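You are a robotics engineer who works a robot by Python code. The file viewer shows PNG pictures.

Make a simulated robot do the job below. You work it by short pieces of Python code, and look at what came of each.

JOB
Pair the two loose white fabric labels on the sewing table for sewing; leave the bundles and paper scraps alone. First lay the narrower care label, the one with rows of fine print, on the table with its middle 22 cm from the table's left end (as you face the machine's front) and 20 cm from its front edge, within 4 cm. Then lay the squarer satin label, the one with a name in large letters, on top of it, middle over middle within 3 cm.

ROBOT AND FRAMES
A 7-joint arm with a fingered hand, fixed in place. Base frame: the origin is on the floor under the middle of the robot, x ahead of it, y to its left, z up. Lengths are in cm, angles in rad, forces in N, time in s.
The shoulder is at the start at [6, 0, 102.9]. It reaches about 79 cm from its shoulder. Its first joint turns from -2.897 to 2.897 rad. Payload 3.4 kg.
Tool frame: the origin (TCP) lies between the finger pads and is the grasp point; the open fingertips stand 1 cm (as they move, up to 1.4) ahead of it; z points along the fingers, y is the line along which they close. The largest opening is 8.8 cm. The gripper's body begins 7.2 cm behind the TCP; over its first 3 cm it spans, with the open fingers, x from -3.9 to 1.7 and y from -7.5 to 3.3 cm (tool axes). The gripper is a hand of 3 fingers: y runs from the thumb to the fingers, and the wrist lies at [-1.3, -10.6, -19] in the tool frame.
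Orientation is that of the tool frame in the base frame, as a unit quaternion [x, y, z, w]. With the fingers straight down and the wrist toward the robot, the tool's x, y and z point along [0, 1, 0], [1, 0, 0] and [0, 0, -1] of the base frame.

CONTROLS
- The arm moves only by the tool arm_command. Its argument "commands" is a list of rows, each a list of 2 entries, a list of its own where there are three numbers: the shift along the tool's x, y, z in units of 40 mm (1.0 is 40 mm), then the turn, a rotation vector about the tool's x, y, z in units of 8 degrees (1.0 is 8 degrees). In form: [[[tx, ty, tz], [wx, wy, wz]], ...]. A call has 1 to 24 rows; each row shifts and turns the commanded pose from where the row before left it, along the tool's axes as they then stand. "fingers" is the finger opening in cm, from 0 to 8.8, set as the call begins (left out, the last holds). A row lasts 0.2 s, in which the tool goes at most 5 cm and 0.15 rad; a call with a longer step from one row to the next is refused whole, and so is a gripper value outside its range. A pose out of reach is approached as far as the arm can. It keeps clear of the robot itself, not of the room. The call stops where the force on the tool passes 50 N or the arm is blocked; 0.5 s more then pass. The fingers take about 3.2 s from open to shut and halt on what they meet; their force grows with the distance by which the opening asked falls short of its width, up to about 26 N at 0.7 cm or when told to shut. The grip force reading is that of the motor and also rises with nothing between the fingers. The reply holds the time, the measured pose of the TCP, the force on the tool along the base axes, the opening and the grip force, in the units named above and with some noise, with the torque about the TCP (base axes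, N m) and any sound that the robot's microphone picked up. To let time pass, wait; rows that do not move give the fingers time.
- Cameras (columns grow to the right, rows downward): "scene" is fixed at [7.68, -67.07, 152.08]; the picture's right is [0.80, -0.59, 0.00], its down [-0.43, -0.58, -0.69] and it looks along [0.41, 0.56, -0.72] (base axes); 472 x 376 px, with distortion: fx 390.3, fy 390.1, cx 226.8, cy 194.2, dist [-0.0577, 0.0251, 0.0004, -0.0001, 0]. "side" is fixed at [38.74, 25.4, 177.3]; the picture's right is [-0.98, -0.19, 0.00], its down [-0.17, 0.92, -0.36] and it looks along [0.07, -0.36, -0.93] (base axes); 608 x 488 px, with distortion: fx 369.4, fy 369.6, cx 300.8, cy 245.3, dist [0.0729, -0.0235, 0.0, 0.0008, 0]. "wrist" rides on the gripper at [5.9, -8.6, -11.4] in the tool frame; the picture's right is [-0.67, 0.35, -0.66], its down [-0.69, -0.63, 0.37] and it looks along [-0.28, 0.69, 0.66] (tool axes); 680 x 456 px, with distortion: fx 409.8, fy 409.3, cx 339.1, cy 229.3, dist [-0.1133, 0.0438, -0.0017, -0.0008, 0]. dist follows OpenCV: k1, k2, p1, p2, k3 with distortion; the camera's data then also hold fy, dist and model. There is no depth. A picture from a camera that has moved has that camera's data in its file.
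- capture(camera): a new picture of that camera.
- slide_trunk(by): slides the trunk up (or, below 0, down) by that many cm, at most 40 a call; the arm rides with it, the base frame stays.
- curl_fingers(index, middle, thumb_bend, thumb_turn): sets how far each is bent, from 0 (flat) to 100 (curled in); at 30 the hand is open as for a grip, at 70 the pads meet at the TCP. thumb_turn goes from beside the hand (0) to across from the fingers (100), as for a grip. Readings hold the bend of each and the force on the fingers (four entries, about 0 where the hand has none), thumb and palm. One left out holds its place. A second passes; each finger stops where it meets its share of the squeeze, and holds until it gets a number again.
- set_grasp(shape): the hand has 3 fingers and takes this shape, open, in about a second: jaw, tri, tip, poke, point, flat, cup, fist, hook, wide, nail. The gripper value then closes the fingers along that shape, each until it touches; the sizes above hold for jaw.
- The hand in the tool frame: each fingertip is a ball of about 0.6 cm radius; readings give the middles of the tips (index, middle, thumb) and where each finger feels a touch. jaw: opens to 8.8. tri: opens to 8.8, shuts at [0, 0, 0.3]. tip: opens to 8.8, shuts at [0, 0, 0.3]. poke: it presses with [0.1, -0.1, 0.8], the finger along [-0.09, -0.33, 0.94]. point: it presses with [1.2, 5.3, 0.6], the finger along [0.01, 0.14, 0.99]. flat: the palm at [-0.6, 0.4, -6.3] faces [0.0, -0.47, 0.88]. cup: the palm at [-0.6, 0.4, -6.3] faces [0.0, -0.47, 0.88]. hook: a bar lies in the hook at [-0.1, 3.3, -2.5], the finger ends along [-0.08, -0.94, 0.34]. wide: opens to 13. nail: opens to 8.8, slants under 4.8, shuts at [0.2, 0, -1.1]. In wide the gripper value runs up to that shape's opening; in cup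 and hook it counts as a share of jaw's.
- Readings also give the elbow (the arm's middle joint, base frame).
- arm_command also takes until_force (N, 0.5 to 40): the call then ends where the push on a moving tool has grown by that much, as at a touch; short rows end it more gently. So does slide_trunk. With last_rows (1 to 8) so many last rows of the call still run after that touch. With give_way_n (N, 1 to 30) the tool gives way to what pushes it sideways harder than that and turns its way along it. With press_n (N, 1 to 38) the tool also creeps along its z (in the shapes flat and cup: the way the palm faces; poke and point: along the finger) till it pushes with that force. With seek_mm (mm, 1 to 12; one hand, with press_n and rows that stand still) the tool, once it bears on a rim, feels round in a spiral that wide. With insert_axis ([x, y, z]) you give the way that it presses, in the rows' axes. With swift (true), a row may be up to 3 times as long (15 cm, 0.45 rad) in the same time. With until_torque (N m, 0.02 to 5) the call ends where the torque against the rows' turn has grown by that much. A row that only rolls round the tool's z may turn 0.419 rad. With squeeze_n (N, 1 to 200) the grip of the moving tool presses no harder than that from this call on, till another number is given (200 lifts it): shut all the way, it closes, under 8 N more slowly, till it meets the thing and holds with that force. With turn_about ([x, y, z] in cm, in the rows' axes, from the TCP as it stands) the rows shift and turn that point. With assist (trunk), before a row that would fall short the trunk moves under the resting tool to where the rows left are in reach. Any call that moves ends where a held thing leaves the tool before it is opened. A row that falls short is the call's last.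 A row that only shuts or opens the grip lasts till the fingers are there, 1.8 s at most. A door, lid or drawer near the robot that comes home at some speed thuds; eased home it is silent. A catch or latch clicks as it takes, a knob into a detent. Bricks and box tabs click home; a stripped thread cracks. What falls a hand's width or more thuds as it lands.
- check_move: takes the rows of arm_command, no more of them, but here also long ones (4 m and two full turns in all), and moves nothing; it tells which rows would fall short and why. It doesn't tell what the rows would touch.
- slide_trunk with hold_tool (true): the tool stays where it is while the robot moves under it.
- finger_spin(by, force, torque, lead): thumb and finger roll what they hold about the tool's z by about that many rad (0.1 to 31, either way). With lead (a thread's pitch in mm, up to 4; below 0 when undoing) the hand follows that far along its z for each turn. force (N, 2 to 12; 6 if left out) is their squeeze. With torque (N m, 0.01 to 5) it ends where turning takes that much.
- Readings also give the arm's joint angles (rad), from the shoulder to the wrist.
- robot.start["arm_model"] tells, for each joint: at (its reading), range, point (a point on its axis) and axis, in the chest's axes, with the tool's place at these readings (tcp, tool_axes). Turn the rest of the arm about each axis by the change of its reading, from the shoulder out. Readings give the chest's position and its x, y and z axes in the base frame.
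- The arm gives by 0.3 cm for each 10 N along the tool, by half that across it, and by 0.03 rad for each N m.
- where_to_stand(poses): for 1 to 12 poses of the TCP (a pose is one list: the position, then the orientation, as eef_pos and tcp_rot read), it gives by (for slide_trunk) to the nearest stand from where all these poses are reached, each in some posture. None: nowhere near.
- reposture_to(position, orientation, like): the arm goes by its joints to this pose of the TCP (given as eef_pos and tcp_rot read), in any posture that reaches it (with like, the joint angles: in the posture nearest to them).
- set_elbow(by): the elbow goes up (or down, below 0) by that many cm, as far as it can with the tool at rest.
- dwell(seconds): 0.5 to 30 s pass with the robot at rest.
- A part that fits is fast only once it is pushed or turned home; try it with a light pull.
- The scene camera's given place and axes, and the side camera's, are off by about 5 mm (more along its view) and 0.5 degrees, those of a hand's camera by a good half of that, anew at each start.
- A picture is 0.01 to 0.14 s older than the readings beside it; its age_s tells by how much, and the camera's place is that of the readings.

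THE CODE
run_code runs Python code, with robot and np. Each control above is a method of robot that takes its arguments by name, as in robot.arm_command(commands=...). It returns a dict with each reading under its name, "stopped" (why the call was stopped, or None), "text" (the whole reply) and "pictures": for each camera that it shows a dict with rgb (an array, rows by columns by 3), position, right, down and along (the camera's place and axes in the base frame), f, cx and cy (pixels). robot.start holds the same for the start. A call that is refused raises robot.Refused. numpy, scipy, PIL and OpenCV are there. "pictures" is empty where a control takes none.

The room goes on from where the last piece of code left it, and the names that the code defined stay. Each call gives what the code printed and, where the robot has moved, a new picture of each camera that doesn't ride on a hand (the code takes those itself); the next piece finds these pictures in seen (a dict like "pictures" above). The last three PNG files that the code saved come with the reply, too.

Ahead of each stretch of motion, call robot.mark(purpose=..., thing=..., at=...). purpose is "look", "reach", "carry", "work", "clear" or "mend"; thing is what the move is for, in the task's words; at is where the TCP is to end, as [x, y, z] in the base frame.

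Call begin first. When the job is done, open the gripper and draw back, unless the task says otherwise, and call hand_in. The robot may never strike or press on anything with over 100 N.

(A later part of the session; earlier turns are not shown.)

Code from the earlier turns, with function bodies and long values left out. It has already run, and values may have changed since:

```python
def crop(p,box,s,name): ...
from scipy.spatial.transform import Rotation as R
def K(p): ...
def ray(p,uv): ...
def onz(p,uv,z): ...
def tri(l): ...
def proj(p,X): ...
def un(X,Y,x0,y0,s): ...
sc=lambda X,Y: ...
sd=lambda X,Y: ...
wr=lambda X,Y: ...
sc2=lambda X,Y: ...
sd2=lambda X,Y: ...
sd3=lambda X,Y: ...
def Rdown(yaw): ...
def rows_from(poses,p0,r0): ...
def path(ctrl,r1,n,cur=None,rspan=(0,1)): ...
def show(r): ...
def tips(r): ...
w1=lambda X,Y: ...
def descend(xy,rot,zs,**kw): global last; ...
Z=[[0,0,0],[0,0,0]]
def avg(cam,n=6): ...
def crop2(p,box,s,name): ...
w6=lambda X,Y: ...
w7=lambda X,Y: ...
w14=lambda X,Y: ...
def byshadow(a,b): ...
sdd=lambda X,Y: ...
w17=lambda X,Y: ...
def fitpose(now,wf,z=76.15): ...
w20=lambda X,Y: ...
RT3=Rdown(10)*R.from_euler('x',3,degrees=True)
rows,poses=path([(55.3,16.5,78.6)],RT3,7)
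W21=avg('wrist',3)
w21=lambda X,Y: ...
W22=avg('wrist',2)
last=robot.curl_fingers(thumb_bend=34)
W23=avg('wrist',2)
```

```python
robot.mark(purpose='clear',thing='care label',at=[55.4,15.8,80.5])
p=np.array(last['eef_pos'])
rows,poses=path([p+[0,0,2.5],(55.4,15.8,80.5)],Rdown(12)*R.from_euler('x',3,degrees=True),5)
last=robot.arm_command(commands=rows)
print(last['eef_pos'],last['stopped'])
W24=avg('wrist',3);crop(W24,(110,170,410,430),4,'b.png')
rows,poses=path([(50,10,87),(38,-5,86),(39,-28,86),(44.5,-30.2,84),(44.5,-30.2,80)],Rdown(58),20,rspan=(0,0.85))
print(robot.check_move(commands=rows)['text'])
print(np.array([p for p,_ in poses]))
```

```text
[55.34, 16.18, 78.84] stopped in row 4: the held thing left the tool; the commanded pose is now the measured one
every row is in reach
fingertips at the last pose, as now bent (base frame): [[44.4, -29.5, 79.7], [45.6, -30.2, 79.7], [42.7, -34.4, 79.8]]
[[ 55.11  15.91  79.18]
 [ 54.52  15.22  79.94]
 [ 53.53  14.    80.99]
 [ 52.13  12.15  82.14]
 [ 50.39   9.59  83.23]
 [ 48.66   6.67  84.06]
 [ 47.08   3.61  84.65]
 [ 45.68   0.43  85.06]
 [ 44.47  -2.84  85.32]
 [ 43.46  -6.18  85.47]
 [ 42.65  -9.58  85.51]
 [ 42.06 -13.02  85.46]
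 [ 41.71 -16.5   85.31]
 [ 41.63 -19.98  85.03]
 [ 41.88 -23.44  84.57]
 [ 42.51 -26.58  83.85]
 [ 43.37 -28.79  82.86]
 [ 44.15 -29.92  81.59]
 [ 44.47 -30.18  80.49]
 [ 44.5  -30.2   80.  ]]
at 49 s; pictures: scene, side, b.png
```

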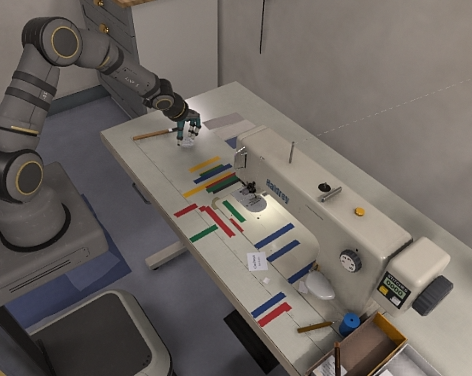

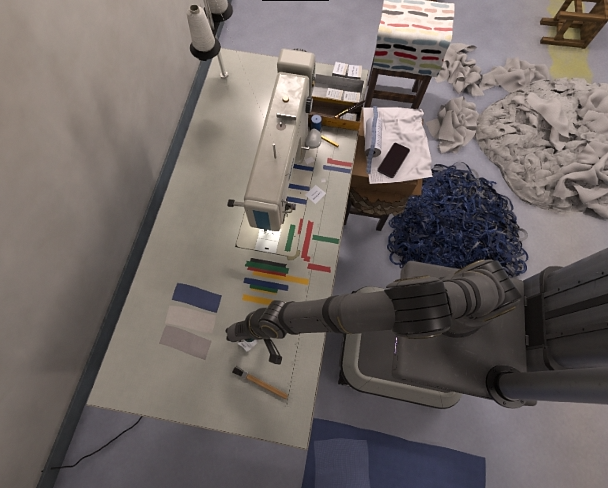

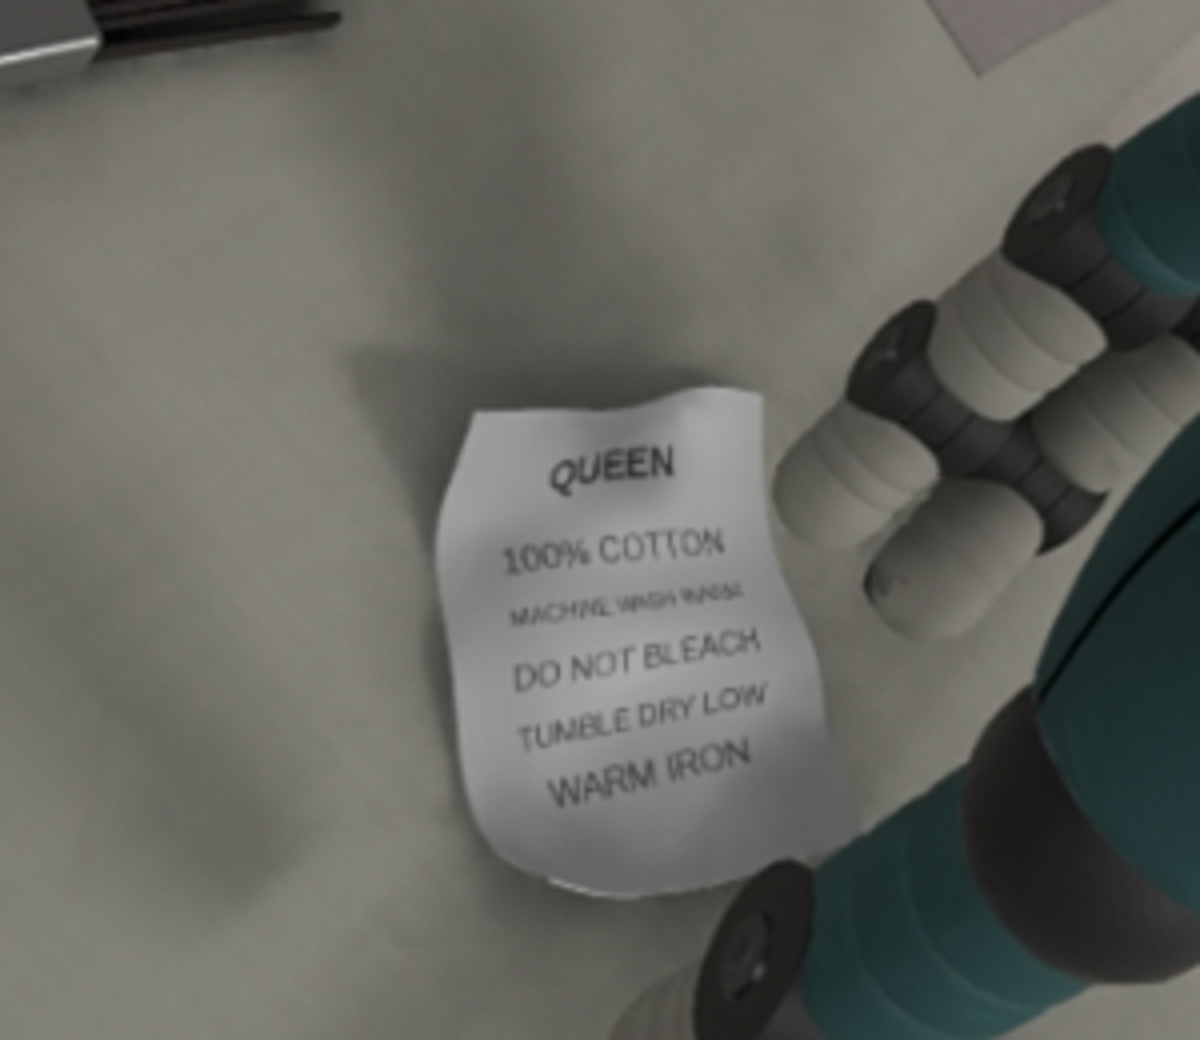

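```python
robot.mark(purpose='reach',thing='satin label',at=[44.5,-30.2,77.0])
rows,poses=path([(50,10,87),(35,-5,86),(39,-28,85),(44.5,-30.2,83.5),(44.5,-30.2,79.5)],Rdown(58),20,rspan=(0,0.85))
print(robot.check_move(commands=rows)['text'])
last=robot.arm_command(commands=rows,fingers=1.5)
show(last);print(tips(last))
W25=avg('wrist',3);crop(W25,(0,0,680,456),2,'c.png')
SD=avg('side');crop2(SD,(220,315,280,370),16,'b.png')
S=avg('scene');crop2(S,(168,125,210,165),22,'a.png')
```

```text
every row is in reach
fingertips at the last pose, as now bent (base frame): [[44.4, -29.5, 79.3], [45.6, -30.2, 79.3], [42.7, -34.4, 79.4]]
time_s: 53.2
eef_pos: [44.5, -30.24, 79.76]
tcp_rot: [0.275, 0.962, 0.002, -0.003]
force: [0.5, 0.2, 0.0]
ft_torque: [-0.01, -0.01, -0.01]
gripper_width: 1.54
grip_force: 0.0
shape: jaw
bend: [63.0, 64.0, 63.0, 100.0]
finger forces: [0.0, 0.0, 0.1, 0.1, 0.0, 0.1]
fingertips: [[0.53, 1.26, 0.34], [-0.85, 1.28, 0.27], [0.0, -1.42, 0.23]]
joint angles: [0.998, 1.089, 0.246, 1.058, 0.417, 1.251, -2.054]
elbow: [19.82, -20.18, 111.71]
joints allow a turn about the tool's z of: [4.189, -0.524]
trunk travel left (down, up): [-50.2, 8.8]
chest position: [0.02, -0.1, 102.82]
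chest axes: [[1.0, 0.0, 0.0002], [0.0, 1.0, 0.0003], [-0.0002, -0.0003, 1.0]]
[[ 44.71 -28.89  79.43]
 [ 45.9  -29.6   79.49]
 [ 43.75 -31.44  79.53]]
at 53 s; pictures: scene, side, c.png, b.png, a.png
```

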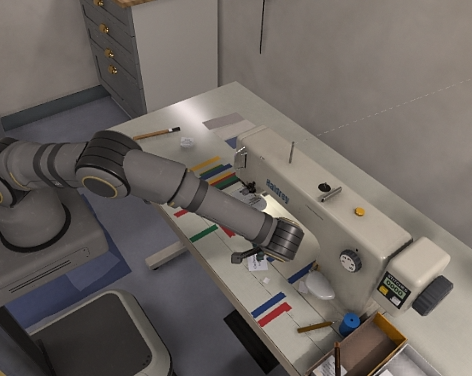

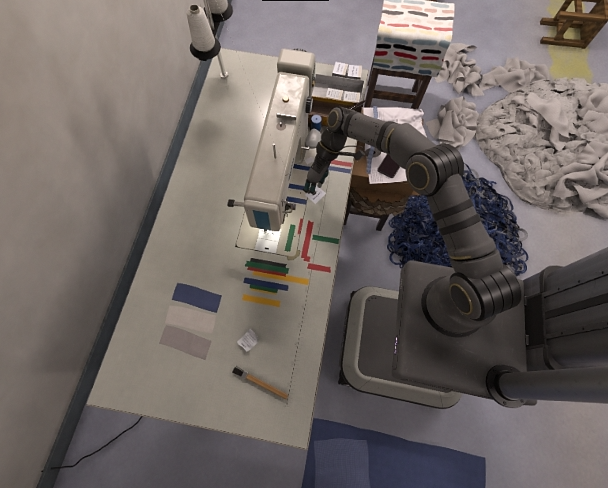

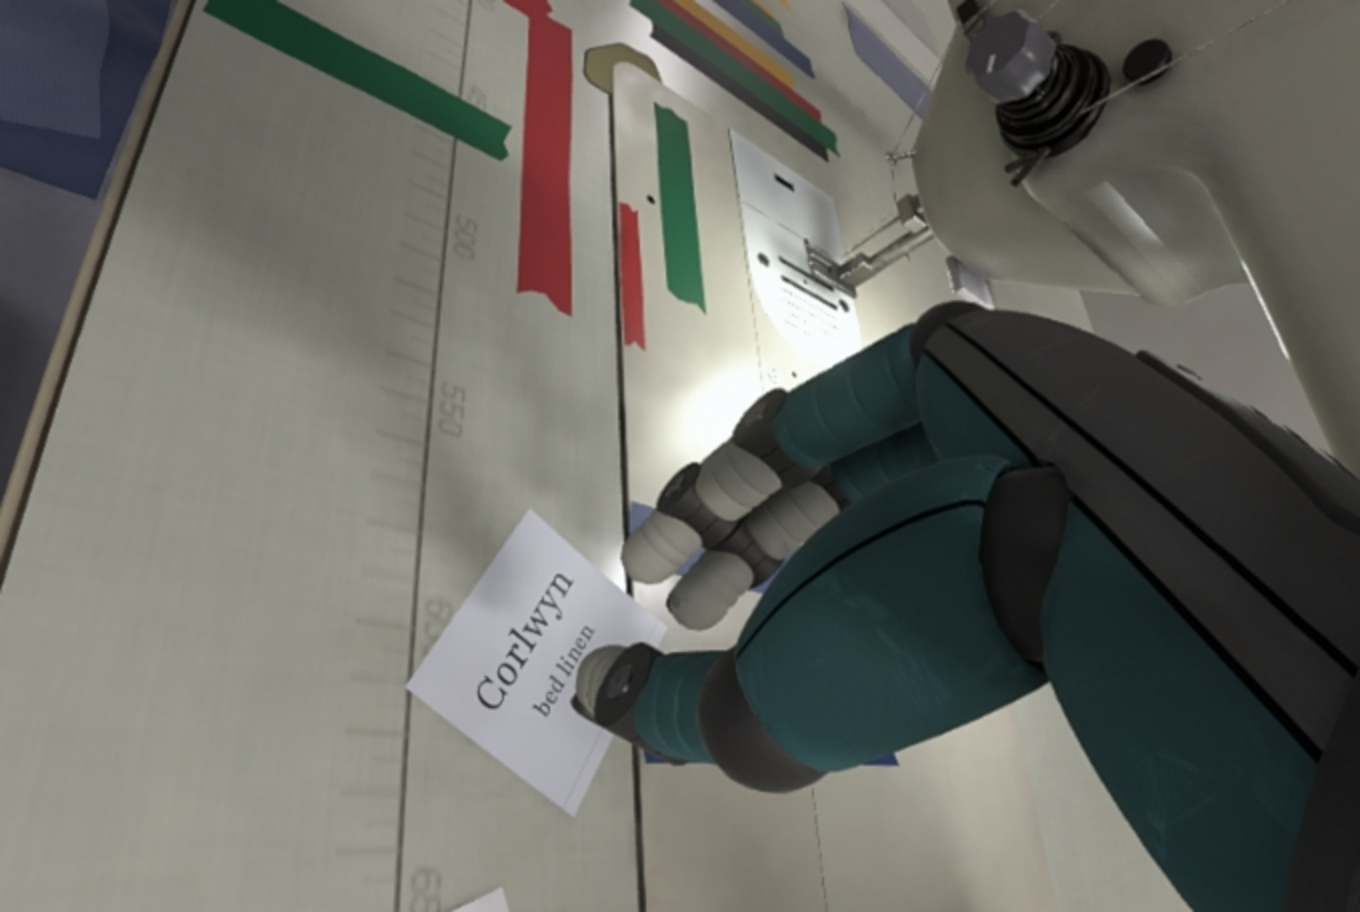

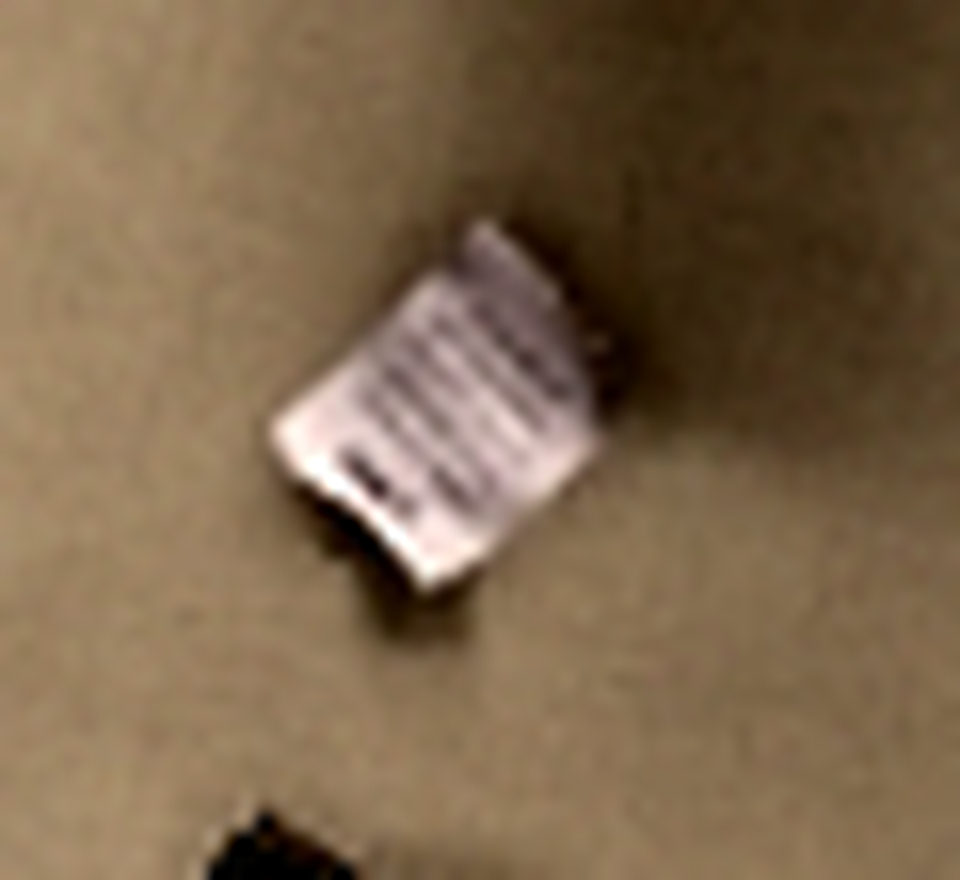

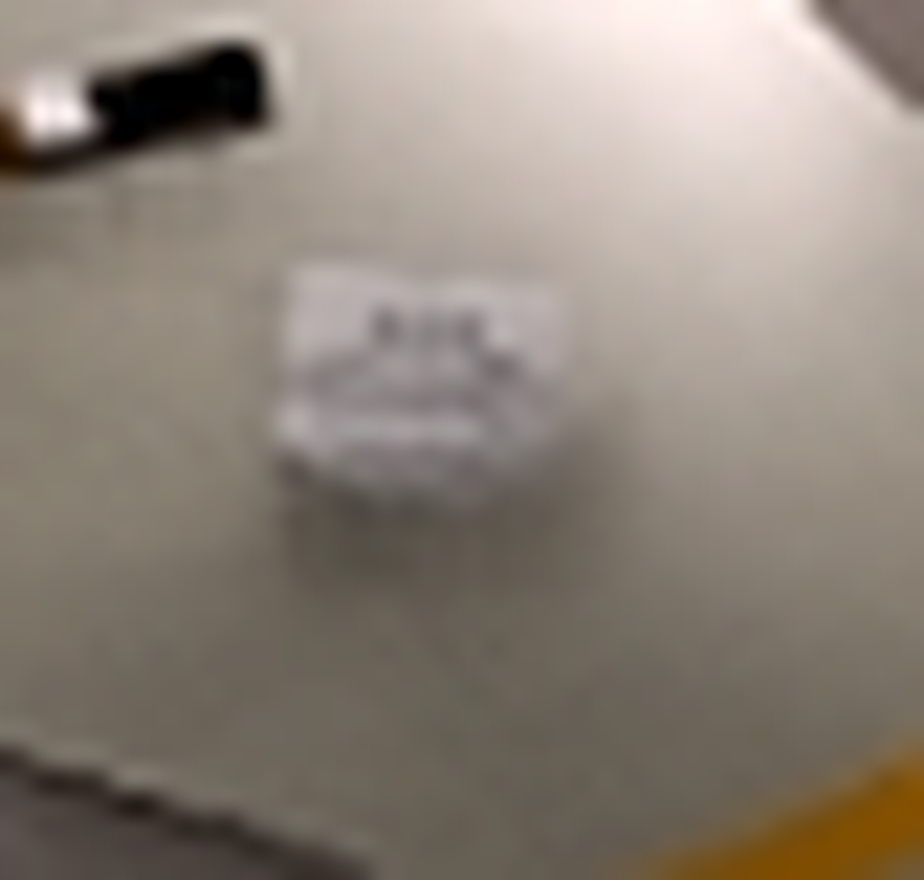

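```python
w25=lambda X,Y:(W25,un(X,Y,0,0,2))
c2=[w25(530,509),w25(668,628),w25(574,816),w25(405,687)]
cs=np.array([onz(*a,76.1) for a in c2]);print(cs,cs.mean(0))
cs0=cs.mean(0)
xy=cs0[:2]+0.1*np.array([-0.85,0.53])
assert np.linalg.norm(xy-[44.5,-30.2])<1
descend(xy,Rdown(58),[79.25,78.75,78.25,77.85,77.55,77.35,77.2],until_force=2.5)
last=robot.arm_command(commands=[Z]*4,press_n=5)
show(last);print(tips(last))
W26=avg('wrist',2);crop(W26,(170,170,470,430),4,'c.png')
```

```text
[[ 44.07 -27.05  76.1 ]
 [ 48.03 -29.33  76.1 ]
 [ 45.18 -33.65  76.1 ]
 [ 41.39 -31.33  76.1 ]] [ 44.67 -30.34  76.1 ]
time_s: 56.9
eef_pos: [44.67, -30.33, 77.11]
tcp_rot: [0.274, 0.962, -0.001, 0.003]
force: [-0.3, 0.7, 6.1]
mean force: [-0.51, -0.29, 4.58]
ft_torque: [-0.05, 0.08, 0.01]
gripper_width: 1.36
grip_force: 0.1
shape: jaw
bend: [63.0, 64.0, 65.0, 100.0]
finger forces: [0.0, 0.0, 0.0, 0.0, 1.5, 0.0]
fingertips: [[0.53, 1.26, 0.34], [-0.85, 1.28, 0.27], [-0.1, -1.39, 0.22]]
touch: [-, -, [0.25, -1.68, 1.06]]
joint angles: [0.997, 1.147, 0.246, 1.04, 0.415, 1.21, -2.082]
elbow: [20.26, -20.67, 110.33]
joints allow a turn about the tool's z of: [4.014, -0.524]
trunk travel left (down, up): [-50.2, 8.8]
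chest position: [-0.03, -0.07, 102.83]
chest axes: [[1.0, 0.0, 0.0007], [0.0, 1.0, 0.0], [-0.0007, 0.0, 1.0]]
[[ 44.89 -28.98  76.77]
 [ 46.07 -29.69  76.85]
 [ 44.02 -31.56  76.89]]
at 57 s; pictures: scene, side, c.png
```

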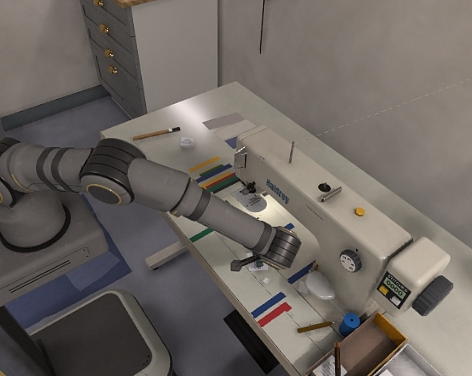

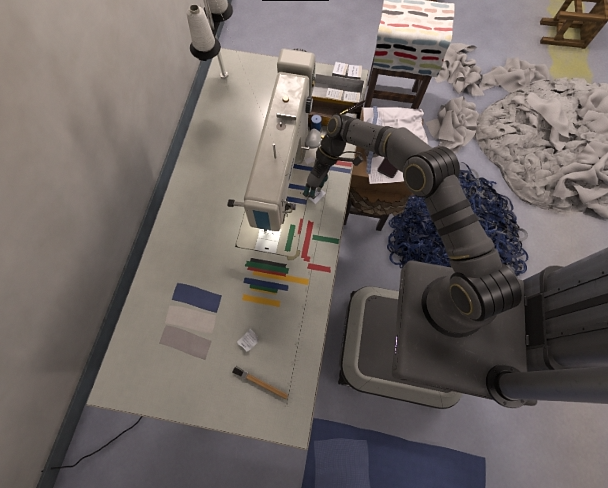

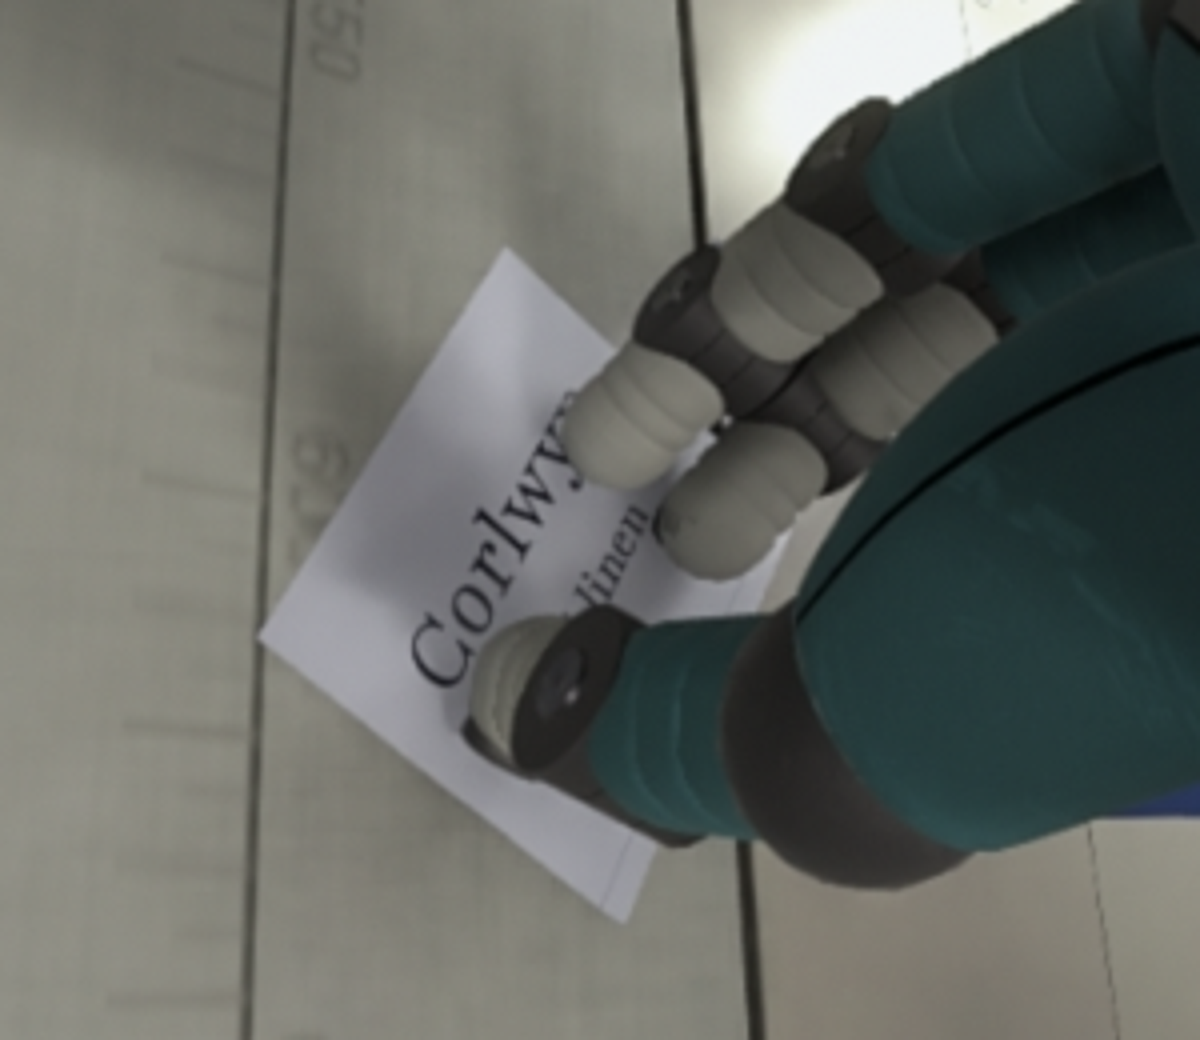

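```python
last=robot.arm_command(commands=[Z]*3,press_n=5,fingers=0,squeeze_n=10)
show(last);print(tips(last))
W27=avg('wrist',2);crop(W27,(170,170,470,430),4,'c.png')
```

```text
time_s: 58.8
eef_pos: [44.68, -30.42, 76.95]
tcp_rot: [0.274, 0.962, 0.001, 0.002]
force: [1.5, 0.4, 5.2]
mean force: [-0.34, 0.15, 3.03]
ft_torque: [0.0, 0.0, 0.02]
gripper_width: 0.02
grip_force: 10.8
shape: jaw
bend: [71.0, 72.0, 70.0, 100.0]
finger forces: [0.0, 0.1, 0.0, 0.0, 0.0, 0.0]
fingertips: [[0.72, 0.07, 0.3], [-1.0, 0.03, 0.3], [-0.11, 0.14, 0.17]]
joint angles: [0.998, 1.15, 0.248, 1.038, 0.417, 1.211, -2.084]
elbow: [20.28, -20.65, 110.04]
joints allow a turn about the tool's z of: [4.014, -0.524]
trunk travel left (down, up): [-50.2, 8.8]
chest position: [-0.01, -0.08, 102.83]
chest axes: [[1.0, 0.0, 0.0005], [0.0, 1.0, 0.0001], [-0.0005, -0.0001, 1.0]]
[[ 44.11 -29.98  76.65]
 [ 45.55 -30.92  76.65]
 [ 44.85 -30.36  76.78]]
at 59 s; pictures: scene, side, c.png
```

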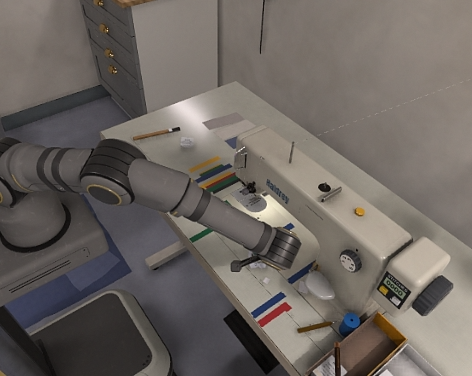

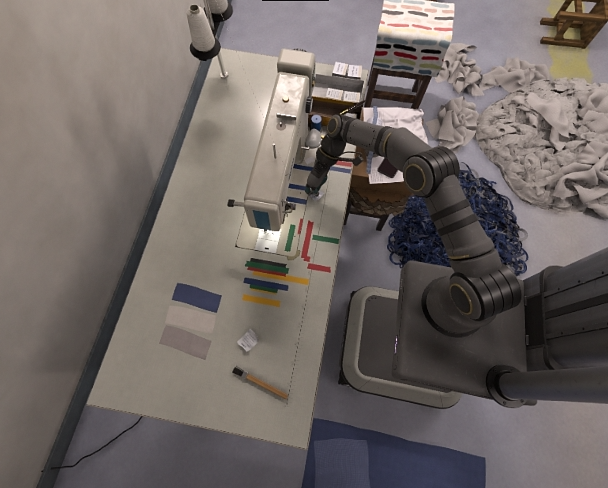

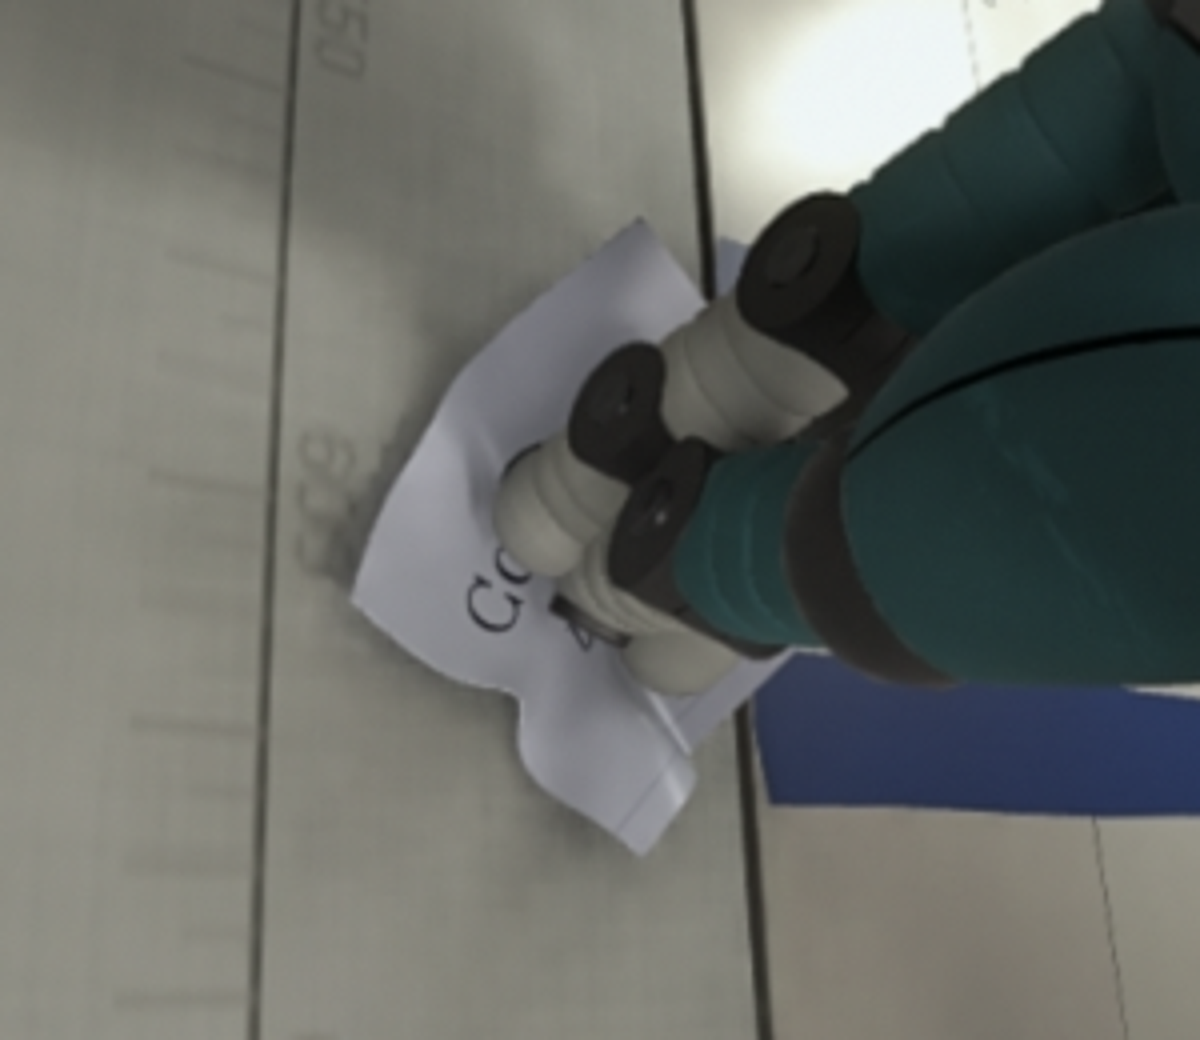

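```python
robot.mark(purpose='carry',thing='satin label',at=[44.7,-30.3,78.6])
p=np.array(last['eef_pos'])
rows,poses=path([p+[0,0,1.7]],Rdown(58),4)
last=robot.arm_command(commands=rows)
show(last);print(tips(last))
W28=avg('wrist',2);crop(W28,(170,170,470,430),4,'c.png')
```

```text
time_s: 60.9
eef_pos: [44.67, -30.34, 78.38]
tcp_rot: [0.278, 0.961, -0.002, 0.0]
force: [-0.7, 0.4, -0.5]
ft_torque: [0.0, -0.01, 0.02]
gripper_width: 0.02
grip_force: 2.8
shape: jaw
bend: [70.0, 71.0, 70.0, 100.0]
finger forces: [0.0, 0.0, 0.0, 0.1, 0.0, 0.0]
fingertips: [[0.6, 0.32, 0.32], [-1.05, 0.18, 0.35], [-0.12, -0.23, 0.11]]
joint angles: [0.998, 1.103, 0.248, 1.07, 0.415, 1.213, -2.063]
elbow: [20.14, -19.92, 111.64]
joints allow a turn about the tool's z of: [4.014, -0.524]
trunk travel left (down, up): [-50.2, 8.8]
chest position: [0.02, -0.1, 102.82]
chest axes: [[1.0, 0.0, 0.0002], [0.0, 1.0, 0.0003], [-0.0002, -0.0003, 1.0]]
[[ 44.33 -29.75  78.06]
 [ 45.65 -30.75  78.03]
 [ 44.65 -30.6   78.27]]
at 61 s; pictures: scene, side, c.png
```

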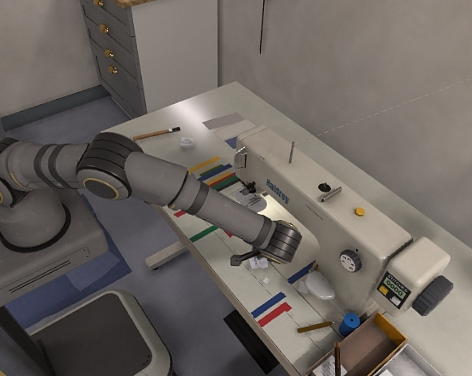

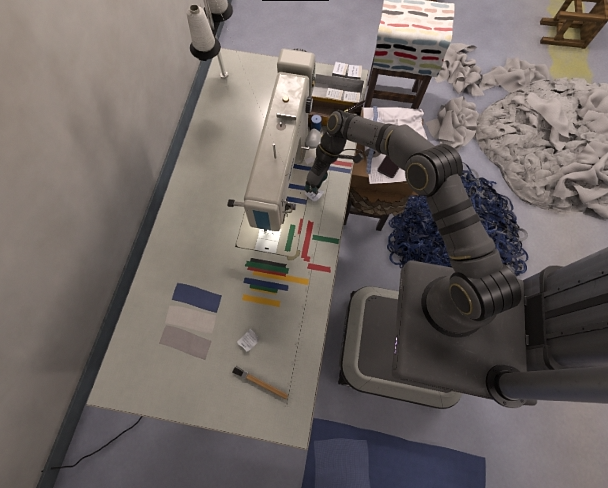

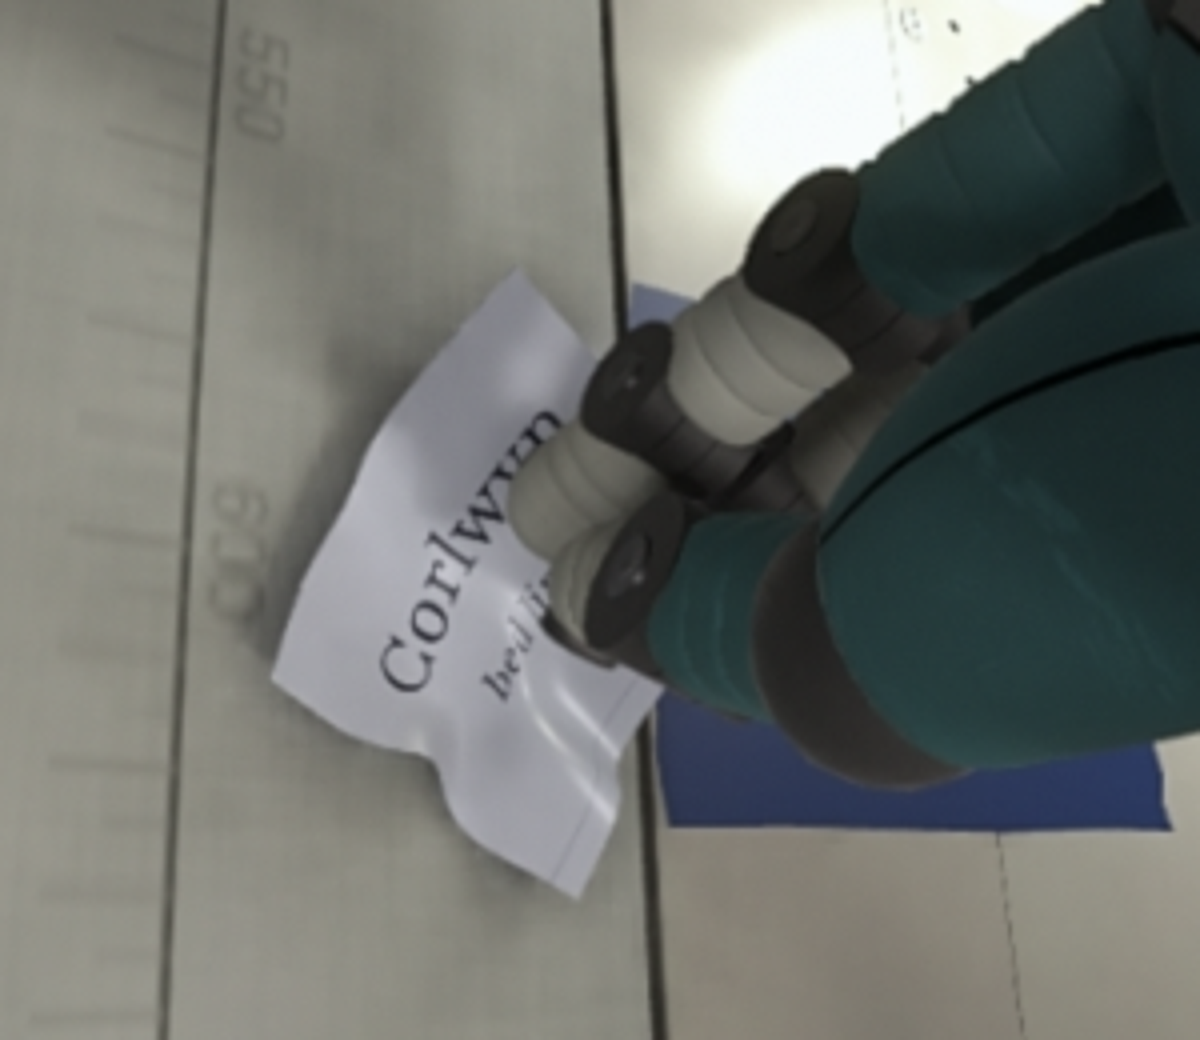

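```python
w28=lambda X,Y:(W28,un(X,Y,170,170,4))
cs=np.array([onz(*w28(*a),76.25) for a in [(519,267),(579,899),(271,679)]]);print(cs)
cs1=(cs[0]+cs[1])/2;print(cs1)
assert np.linalg.norm(cs1[:2]-[45.1,-29.6])<0.8
xy=cs1[:2]+0.15*np.array([-0.85,0.53])
RS=Rdown(56)*R.from_euler('x',1.5,degrees=True)
robot.mark(purpose='mend',thing='satin label',at=[float(xy[0]),float(xy[1]),77.0])
rows,poses=path([np.r_[xy,78.1]],RS,5)
last=robot.arm_command(commands=rows,fingers=2.3,squeeze_n=200)
descend(xy,RS,[77.8,77.5,77.3,77.15],until_force=2.5)
last=robot.arm_command(commands=[Z]*4,press_n=7)
show(last);print(tips(last))
W29=avg('wrist',2);crop(W29,(170,170,470,430),4,'c.png')
```

```text
[[ 45.22 -26.45  76.25]
 [ 45.76 -33.22  76.25]
 [ 42.32 -31.31  76.25]]
[ 45.49 -29.83  76.25]
time_s: 65.2
eef_pos: [45.4, -29.51, 77.12]
tcp_rot: [0.292, 0.956, -0.009, 0.0]
force: [1.1, 0.5, 7.7]
mean force: [-0.02, 0.35, 5.3]
ft_torque: [0.04, -0.13, 0.0]
gripper_width: 2.22
grip_force: 0.0
shape: jaw
bend: [60.0, 61.0, 60.0, 100.0]
finger forces: [0.1, 2.4, 0.0, 0.0, 0.1, 0.0]
fingertips: [[0.49, 1.69, 0.27], [-0.89, 1.56, 0.26], [-0.02, -1.78, 0.23]]
touch: [-, [-0.95, 1.46, 0.93], -]
joint angles: [0.979, 1.114, 0.246, 1.098, 0.422, 1.147, -2.044]
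elbow: [20.65, -20.26, 111.51]
joints allow a turn about the tool's z of: [4.014, -0.524]
trunk travel left (down, up): [-50.2, 8.8]
chest position: [-0.03, -0.06, 102.83]
chest axes: [[1.0, 0.0, 0.0007], [0.0, 1.0, -0.0002], [-0.0007, 0.0002, 1.0]]
[[ 45.94 -27.84  76.82]
 [ 47.01 -28.72  76.84]
 [ 44.42 -31.    76.92]]
at 65 s; pictures: scene, side, c.png
```

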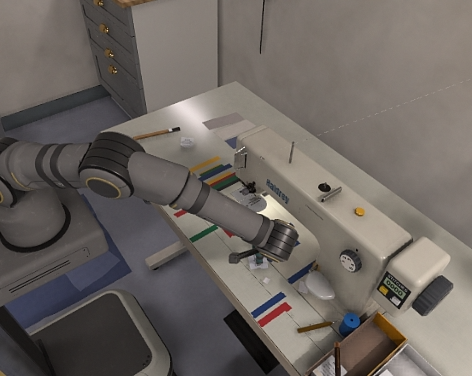

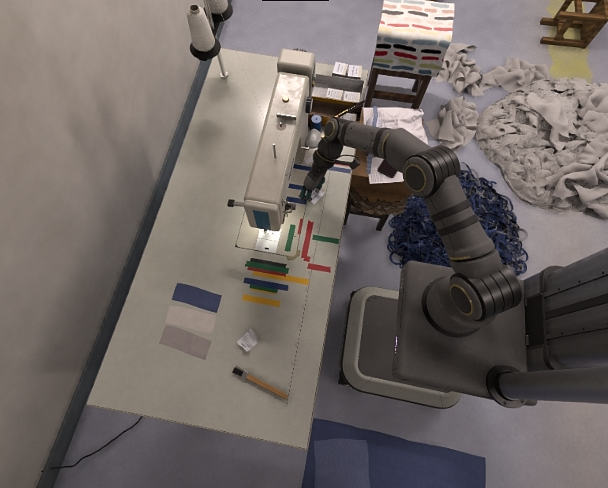

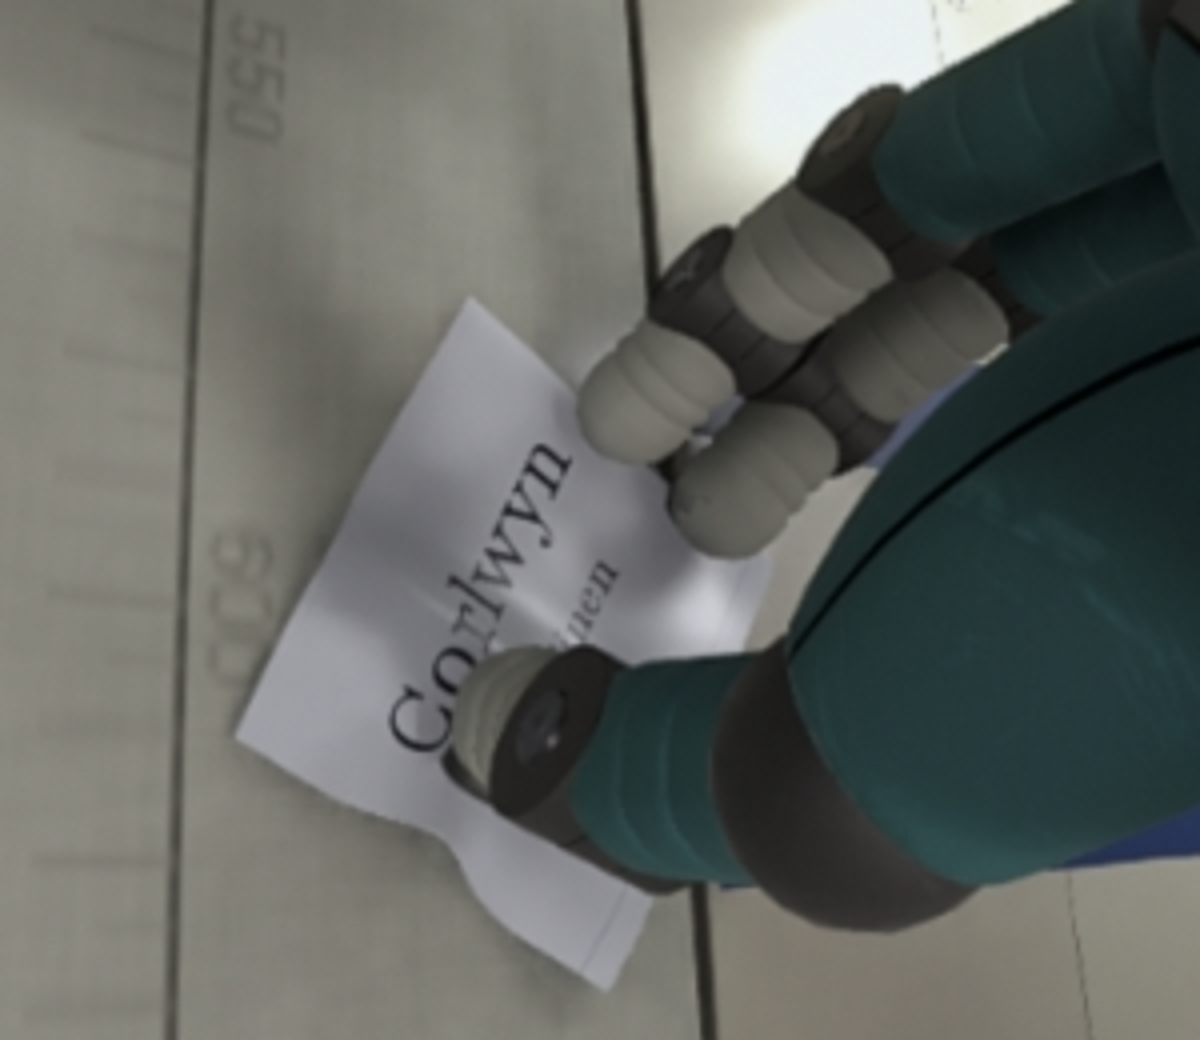

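```python
w29=lambda X,Y:(W29,un(X,Y,170,170,4))
cs=np.array([onz(*w29(*a),76.3) for a in [(471,296),(608,992)]]);print(cs.mean(0))
p=np.array(last['eef_pos']);u=np.array([0.559,0.829,0]);xt=np.array([-0.829,0.559,0])
q=p-0.6*u+0.1*xt
RS=Rdown(55)*R.from_euler('x',1.5,degrees=True)
robot.mark(purpose='mend',thing='satin label',at=[float(q[0]),float(q[1]),77.0])
r0=R.from_quat(last['tcp_rot'])
last=robot.arm_command(commands=rows_from([(p+[0,0,0.6],r0),((p+q)/2+[0,0,0.85],RS),(q+[0,0,0.7],RS),(q+[0,0,0.3],RS)],p,r0))
last=robot.arm_command(commands=[Z]*4,press_n=7)
show(last);print(tips(last))
W30=avg('wrist',2);crop(W30,(170,170,470,430),4,'b.png')
last=robot.arm_command(commands=[Z]*3,press_n=7,fingers=0)
show(last);print(tips(last))
W31=avg('wrist',2);crop(W31,(170,170,470,430),4,'c.png')
```

```text
[ 44.94 -30.18  76.3 ]
time_s: 67.7
eef_pos: [44.88, -29.94, 77.02]
tcp_rot: [0.302, 0.953, -0.011, -0.007]
force: [-0.1, 0.2, 6.5]
mean force: [-0.3, 0.47, 5.08]
ft_torque: [0.07, -0.06, 0.0]
gripper_width: 2.29
grip_force: 0.0
shape: jaw
bend: [61.0, 61.0, 60.0, 100.0]
finger forces: [0.5, 0.1, 0.0, 0.0, 0.0, 0.1]
fingertips: [[0.49, 1.69, 0.27], [-0.9, 1.58, 0.28], [-0.02, -1.78, 0.23]]
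touch: [[0.82, 1.68, 1.06], -, -]
joint angles: [0.984, 1.11, 0.241, 1.103, 0.422, 1.143, -2.03]
elbow: [20.35, -20.07, 111.4]
joints allow a turn about the tool's z of: [4.014, -0.524]
trunk travel left (down, up): [-50.2, 8.8]
chest position: [-0.03, -0.07, 102.83]
chest axes: [[1.0, 0.0, 0.0007], [0.0, 1.0, -0.0001], [-0.0007, 0.0001, 1.0]]
[[ 45.45 -28.28  76.71]
 [ 46.52 -29.17  76.69]
 [ 43.87 -31.41  76.83]]
time_s: 70.0
eef_pos: [44.97, -30.02, 76.8]
tcp_rot: [0.302, 0.953, -0.014, -0.009]
force: [0.3, 0.4, 6.2]
mean force: [-0.11, -0.03, 2.3]
ft_torque: [-0.01, 0.01, -0.01]
gripper_width: 0.0
grip_force: 26.1
shape: jaw
bend: [73.0, 75.0, 70.0, 100.0]
finger forces: [0.1, 0.0, 0.0, 0.0, 0.1, 0.1]
fingertips: [[0.5, -0.41, 0.04], [-0.93, -0.64, -0.09], [-0.28, 0.92, -0.07]]
joint angles: [0.983, 1.117, 0.237, 1.096, 0.419, 1.143, -2.03]
elbow: [20.37, -20.13, 111.44]
joints allow a turn about the tool's z of: [4.014, -0.524]
trunk travel left (down, up): [-50.2, 8.8]
chest position: [-0.01, -0.07, 102.83]
chest axes: [[1.0, 0.0, 0.0005], [0.0, 1.0, 0.0], [-0.0005, 0.0, 1.0]]
[[ 44.32 -30.07  76.78]
 [ 45.36 -31.08  76.9 ]
 [ 45.73 -29.43  76.84]]
at 70 s; pictures: scene, side, b.png, c.png
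```

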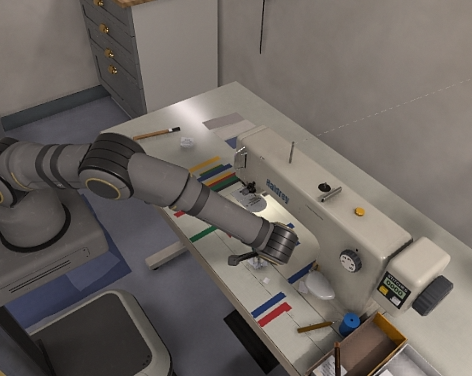

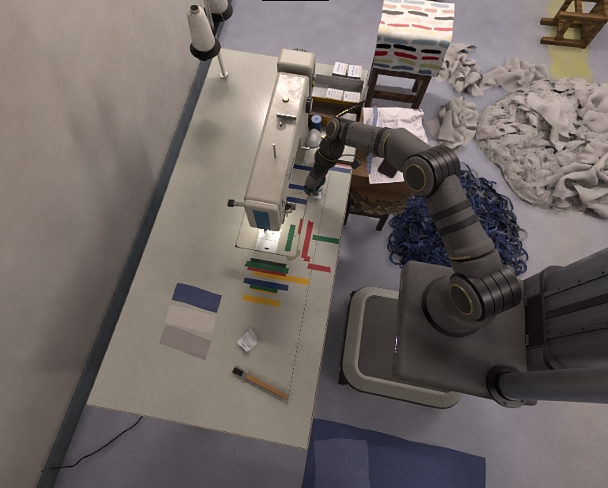

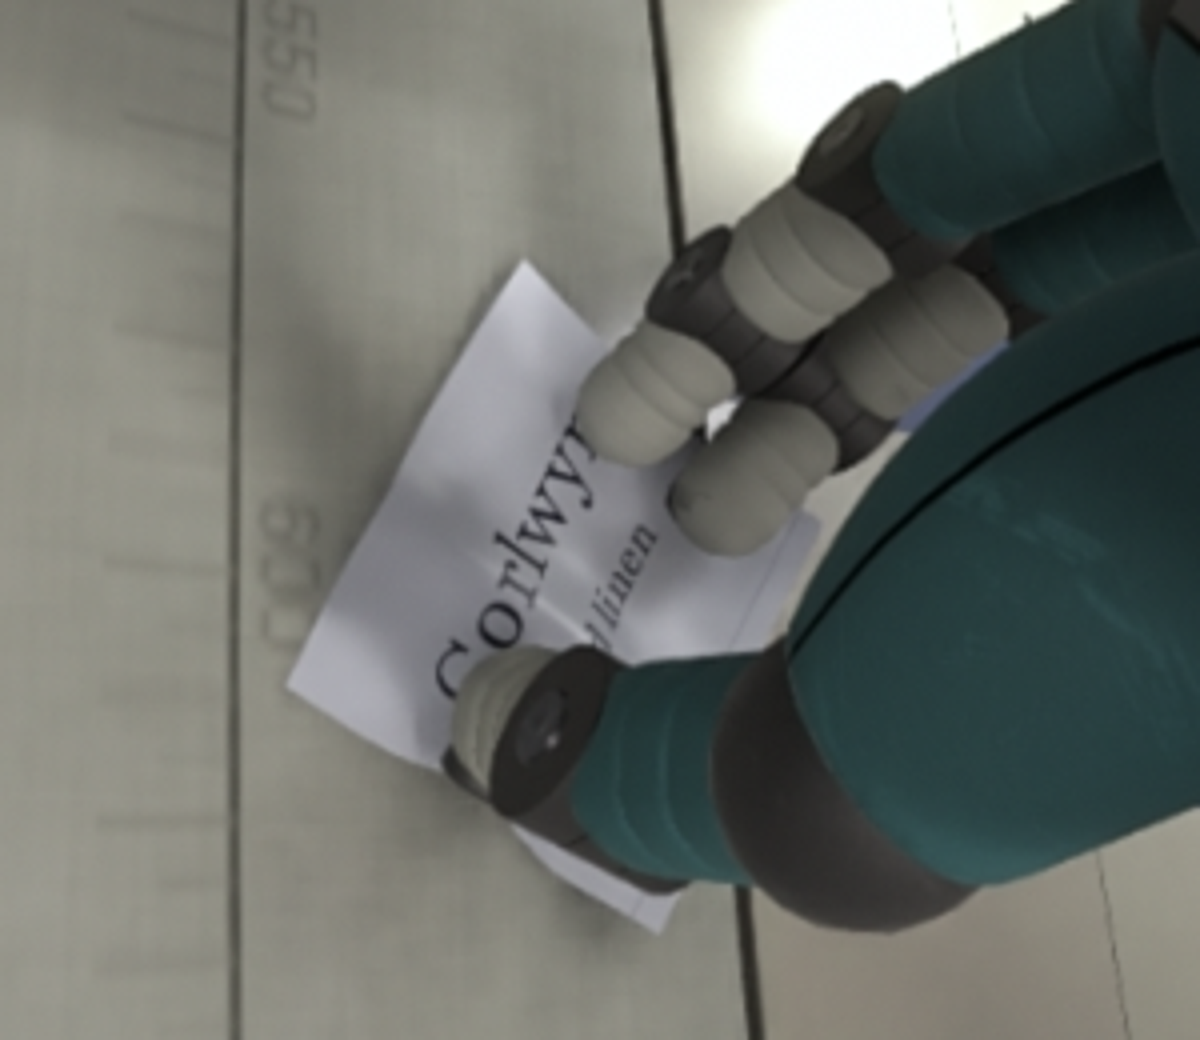

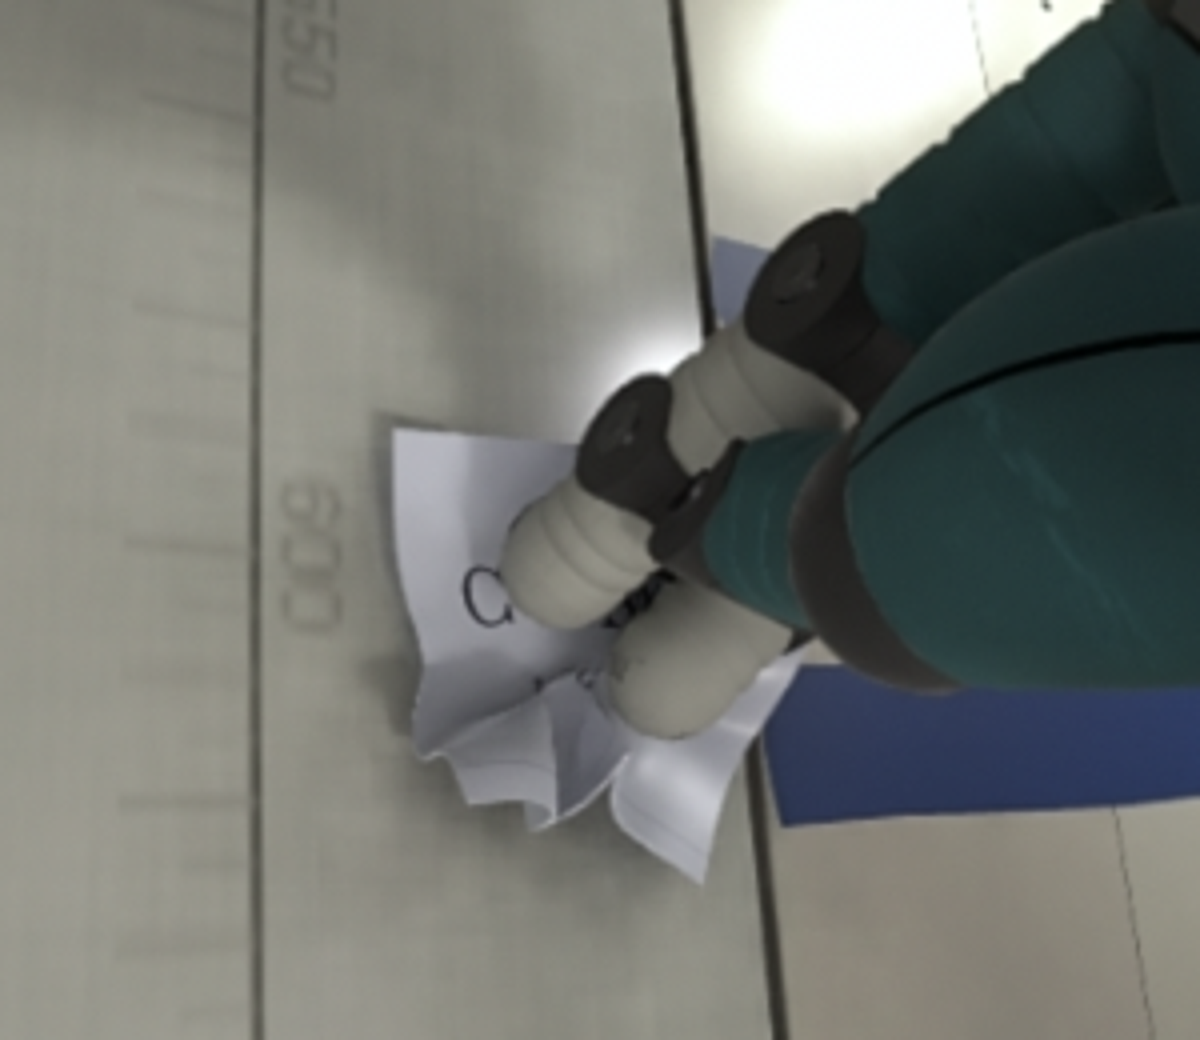

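```python
robot.mark(purpose='mend',thing='satin label',at=[44.9,-30.0,78.6])
p=np.array(last['eef_pos'])
rows,poses=path([p+[0,0,2.0]],RS,4)
last=robot.arm_command(commands=rows)
show(last);print(tips(last))
W32=avg('wrist',3);crop(W32,(170,170,470,430),4,'c.png')
SD=avg('side');crop2(SD,(290,165,350,220),16,'b.png')
```

```text
time_s: 71.4
eef_pos: [44.99, -30.0, 78.52]
tcp_rot: [0.303, 0.953, -0.015, -0.005]
force: [0.0, 0.3, -0.1]
ft_torque: [-0.02, -0.01, -0.04]
gripper_width: 0.0
grip_force: 3.0
shape: jaw
bend: [72.0, 75.0, 70.0, 100.0]
finger forces: [0.0, 0.0, 0.0, 0.1, 0.0, 0.1]
fingertips: [[0.52, -0.06, 0.26], [-0.86, -0.58, -0.11], [-0.16, 0.63, -0.03]]
joint angles: [0.99, 1.066, 0.243, 1.129, 0.421, 1.15, -2.021]
elbow: [20.21, -19.65, 112.61]
joints allow a turn about the tool's z of: [4.014, -0.524]
trunk travel left (down, up): [-50.2, 8.8]
chest position: [0.02, -0.1, 102.82]
chest axes: [[1.0, 0.0, 0.0002], [0.0, 1.0, 0.0003], [-0.0002, -0.0003, 1.0]]
[[ 44.53 -29.76  78.26]
 [ 45.36 -30.97  78.65]
 [ 45.48 -29.58  78.53]]
at 72 s; pictures: scene, side, c.png, b.png
```

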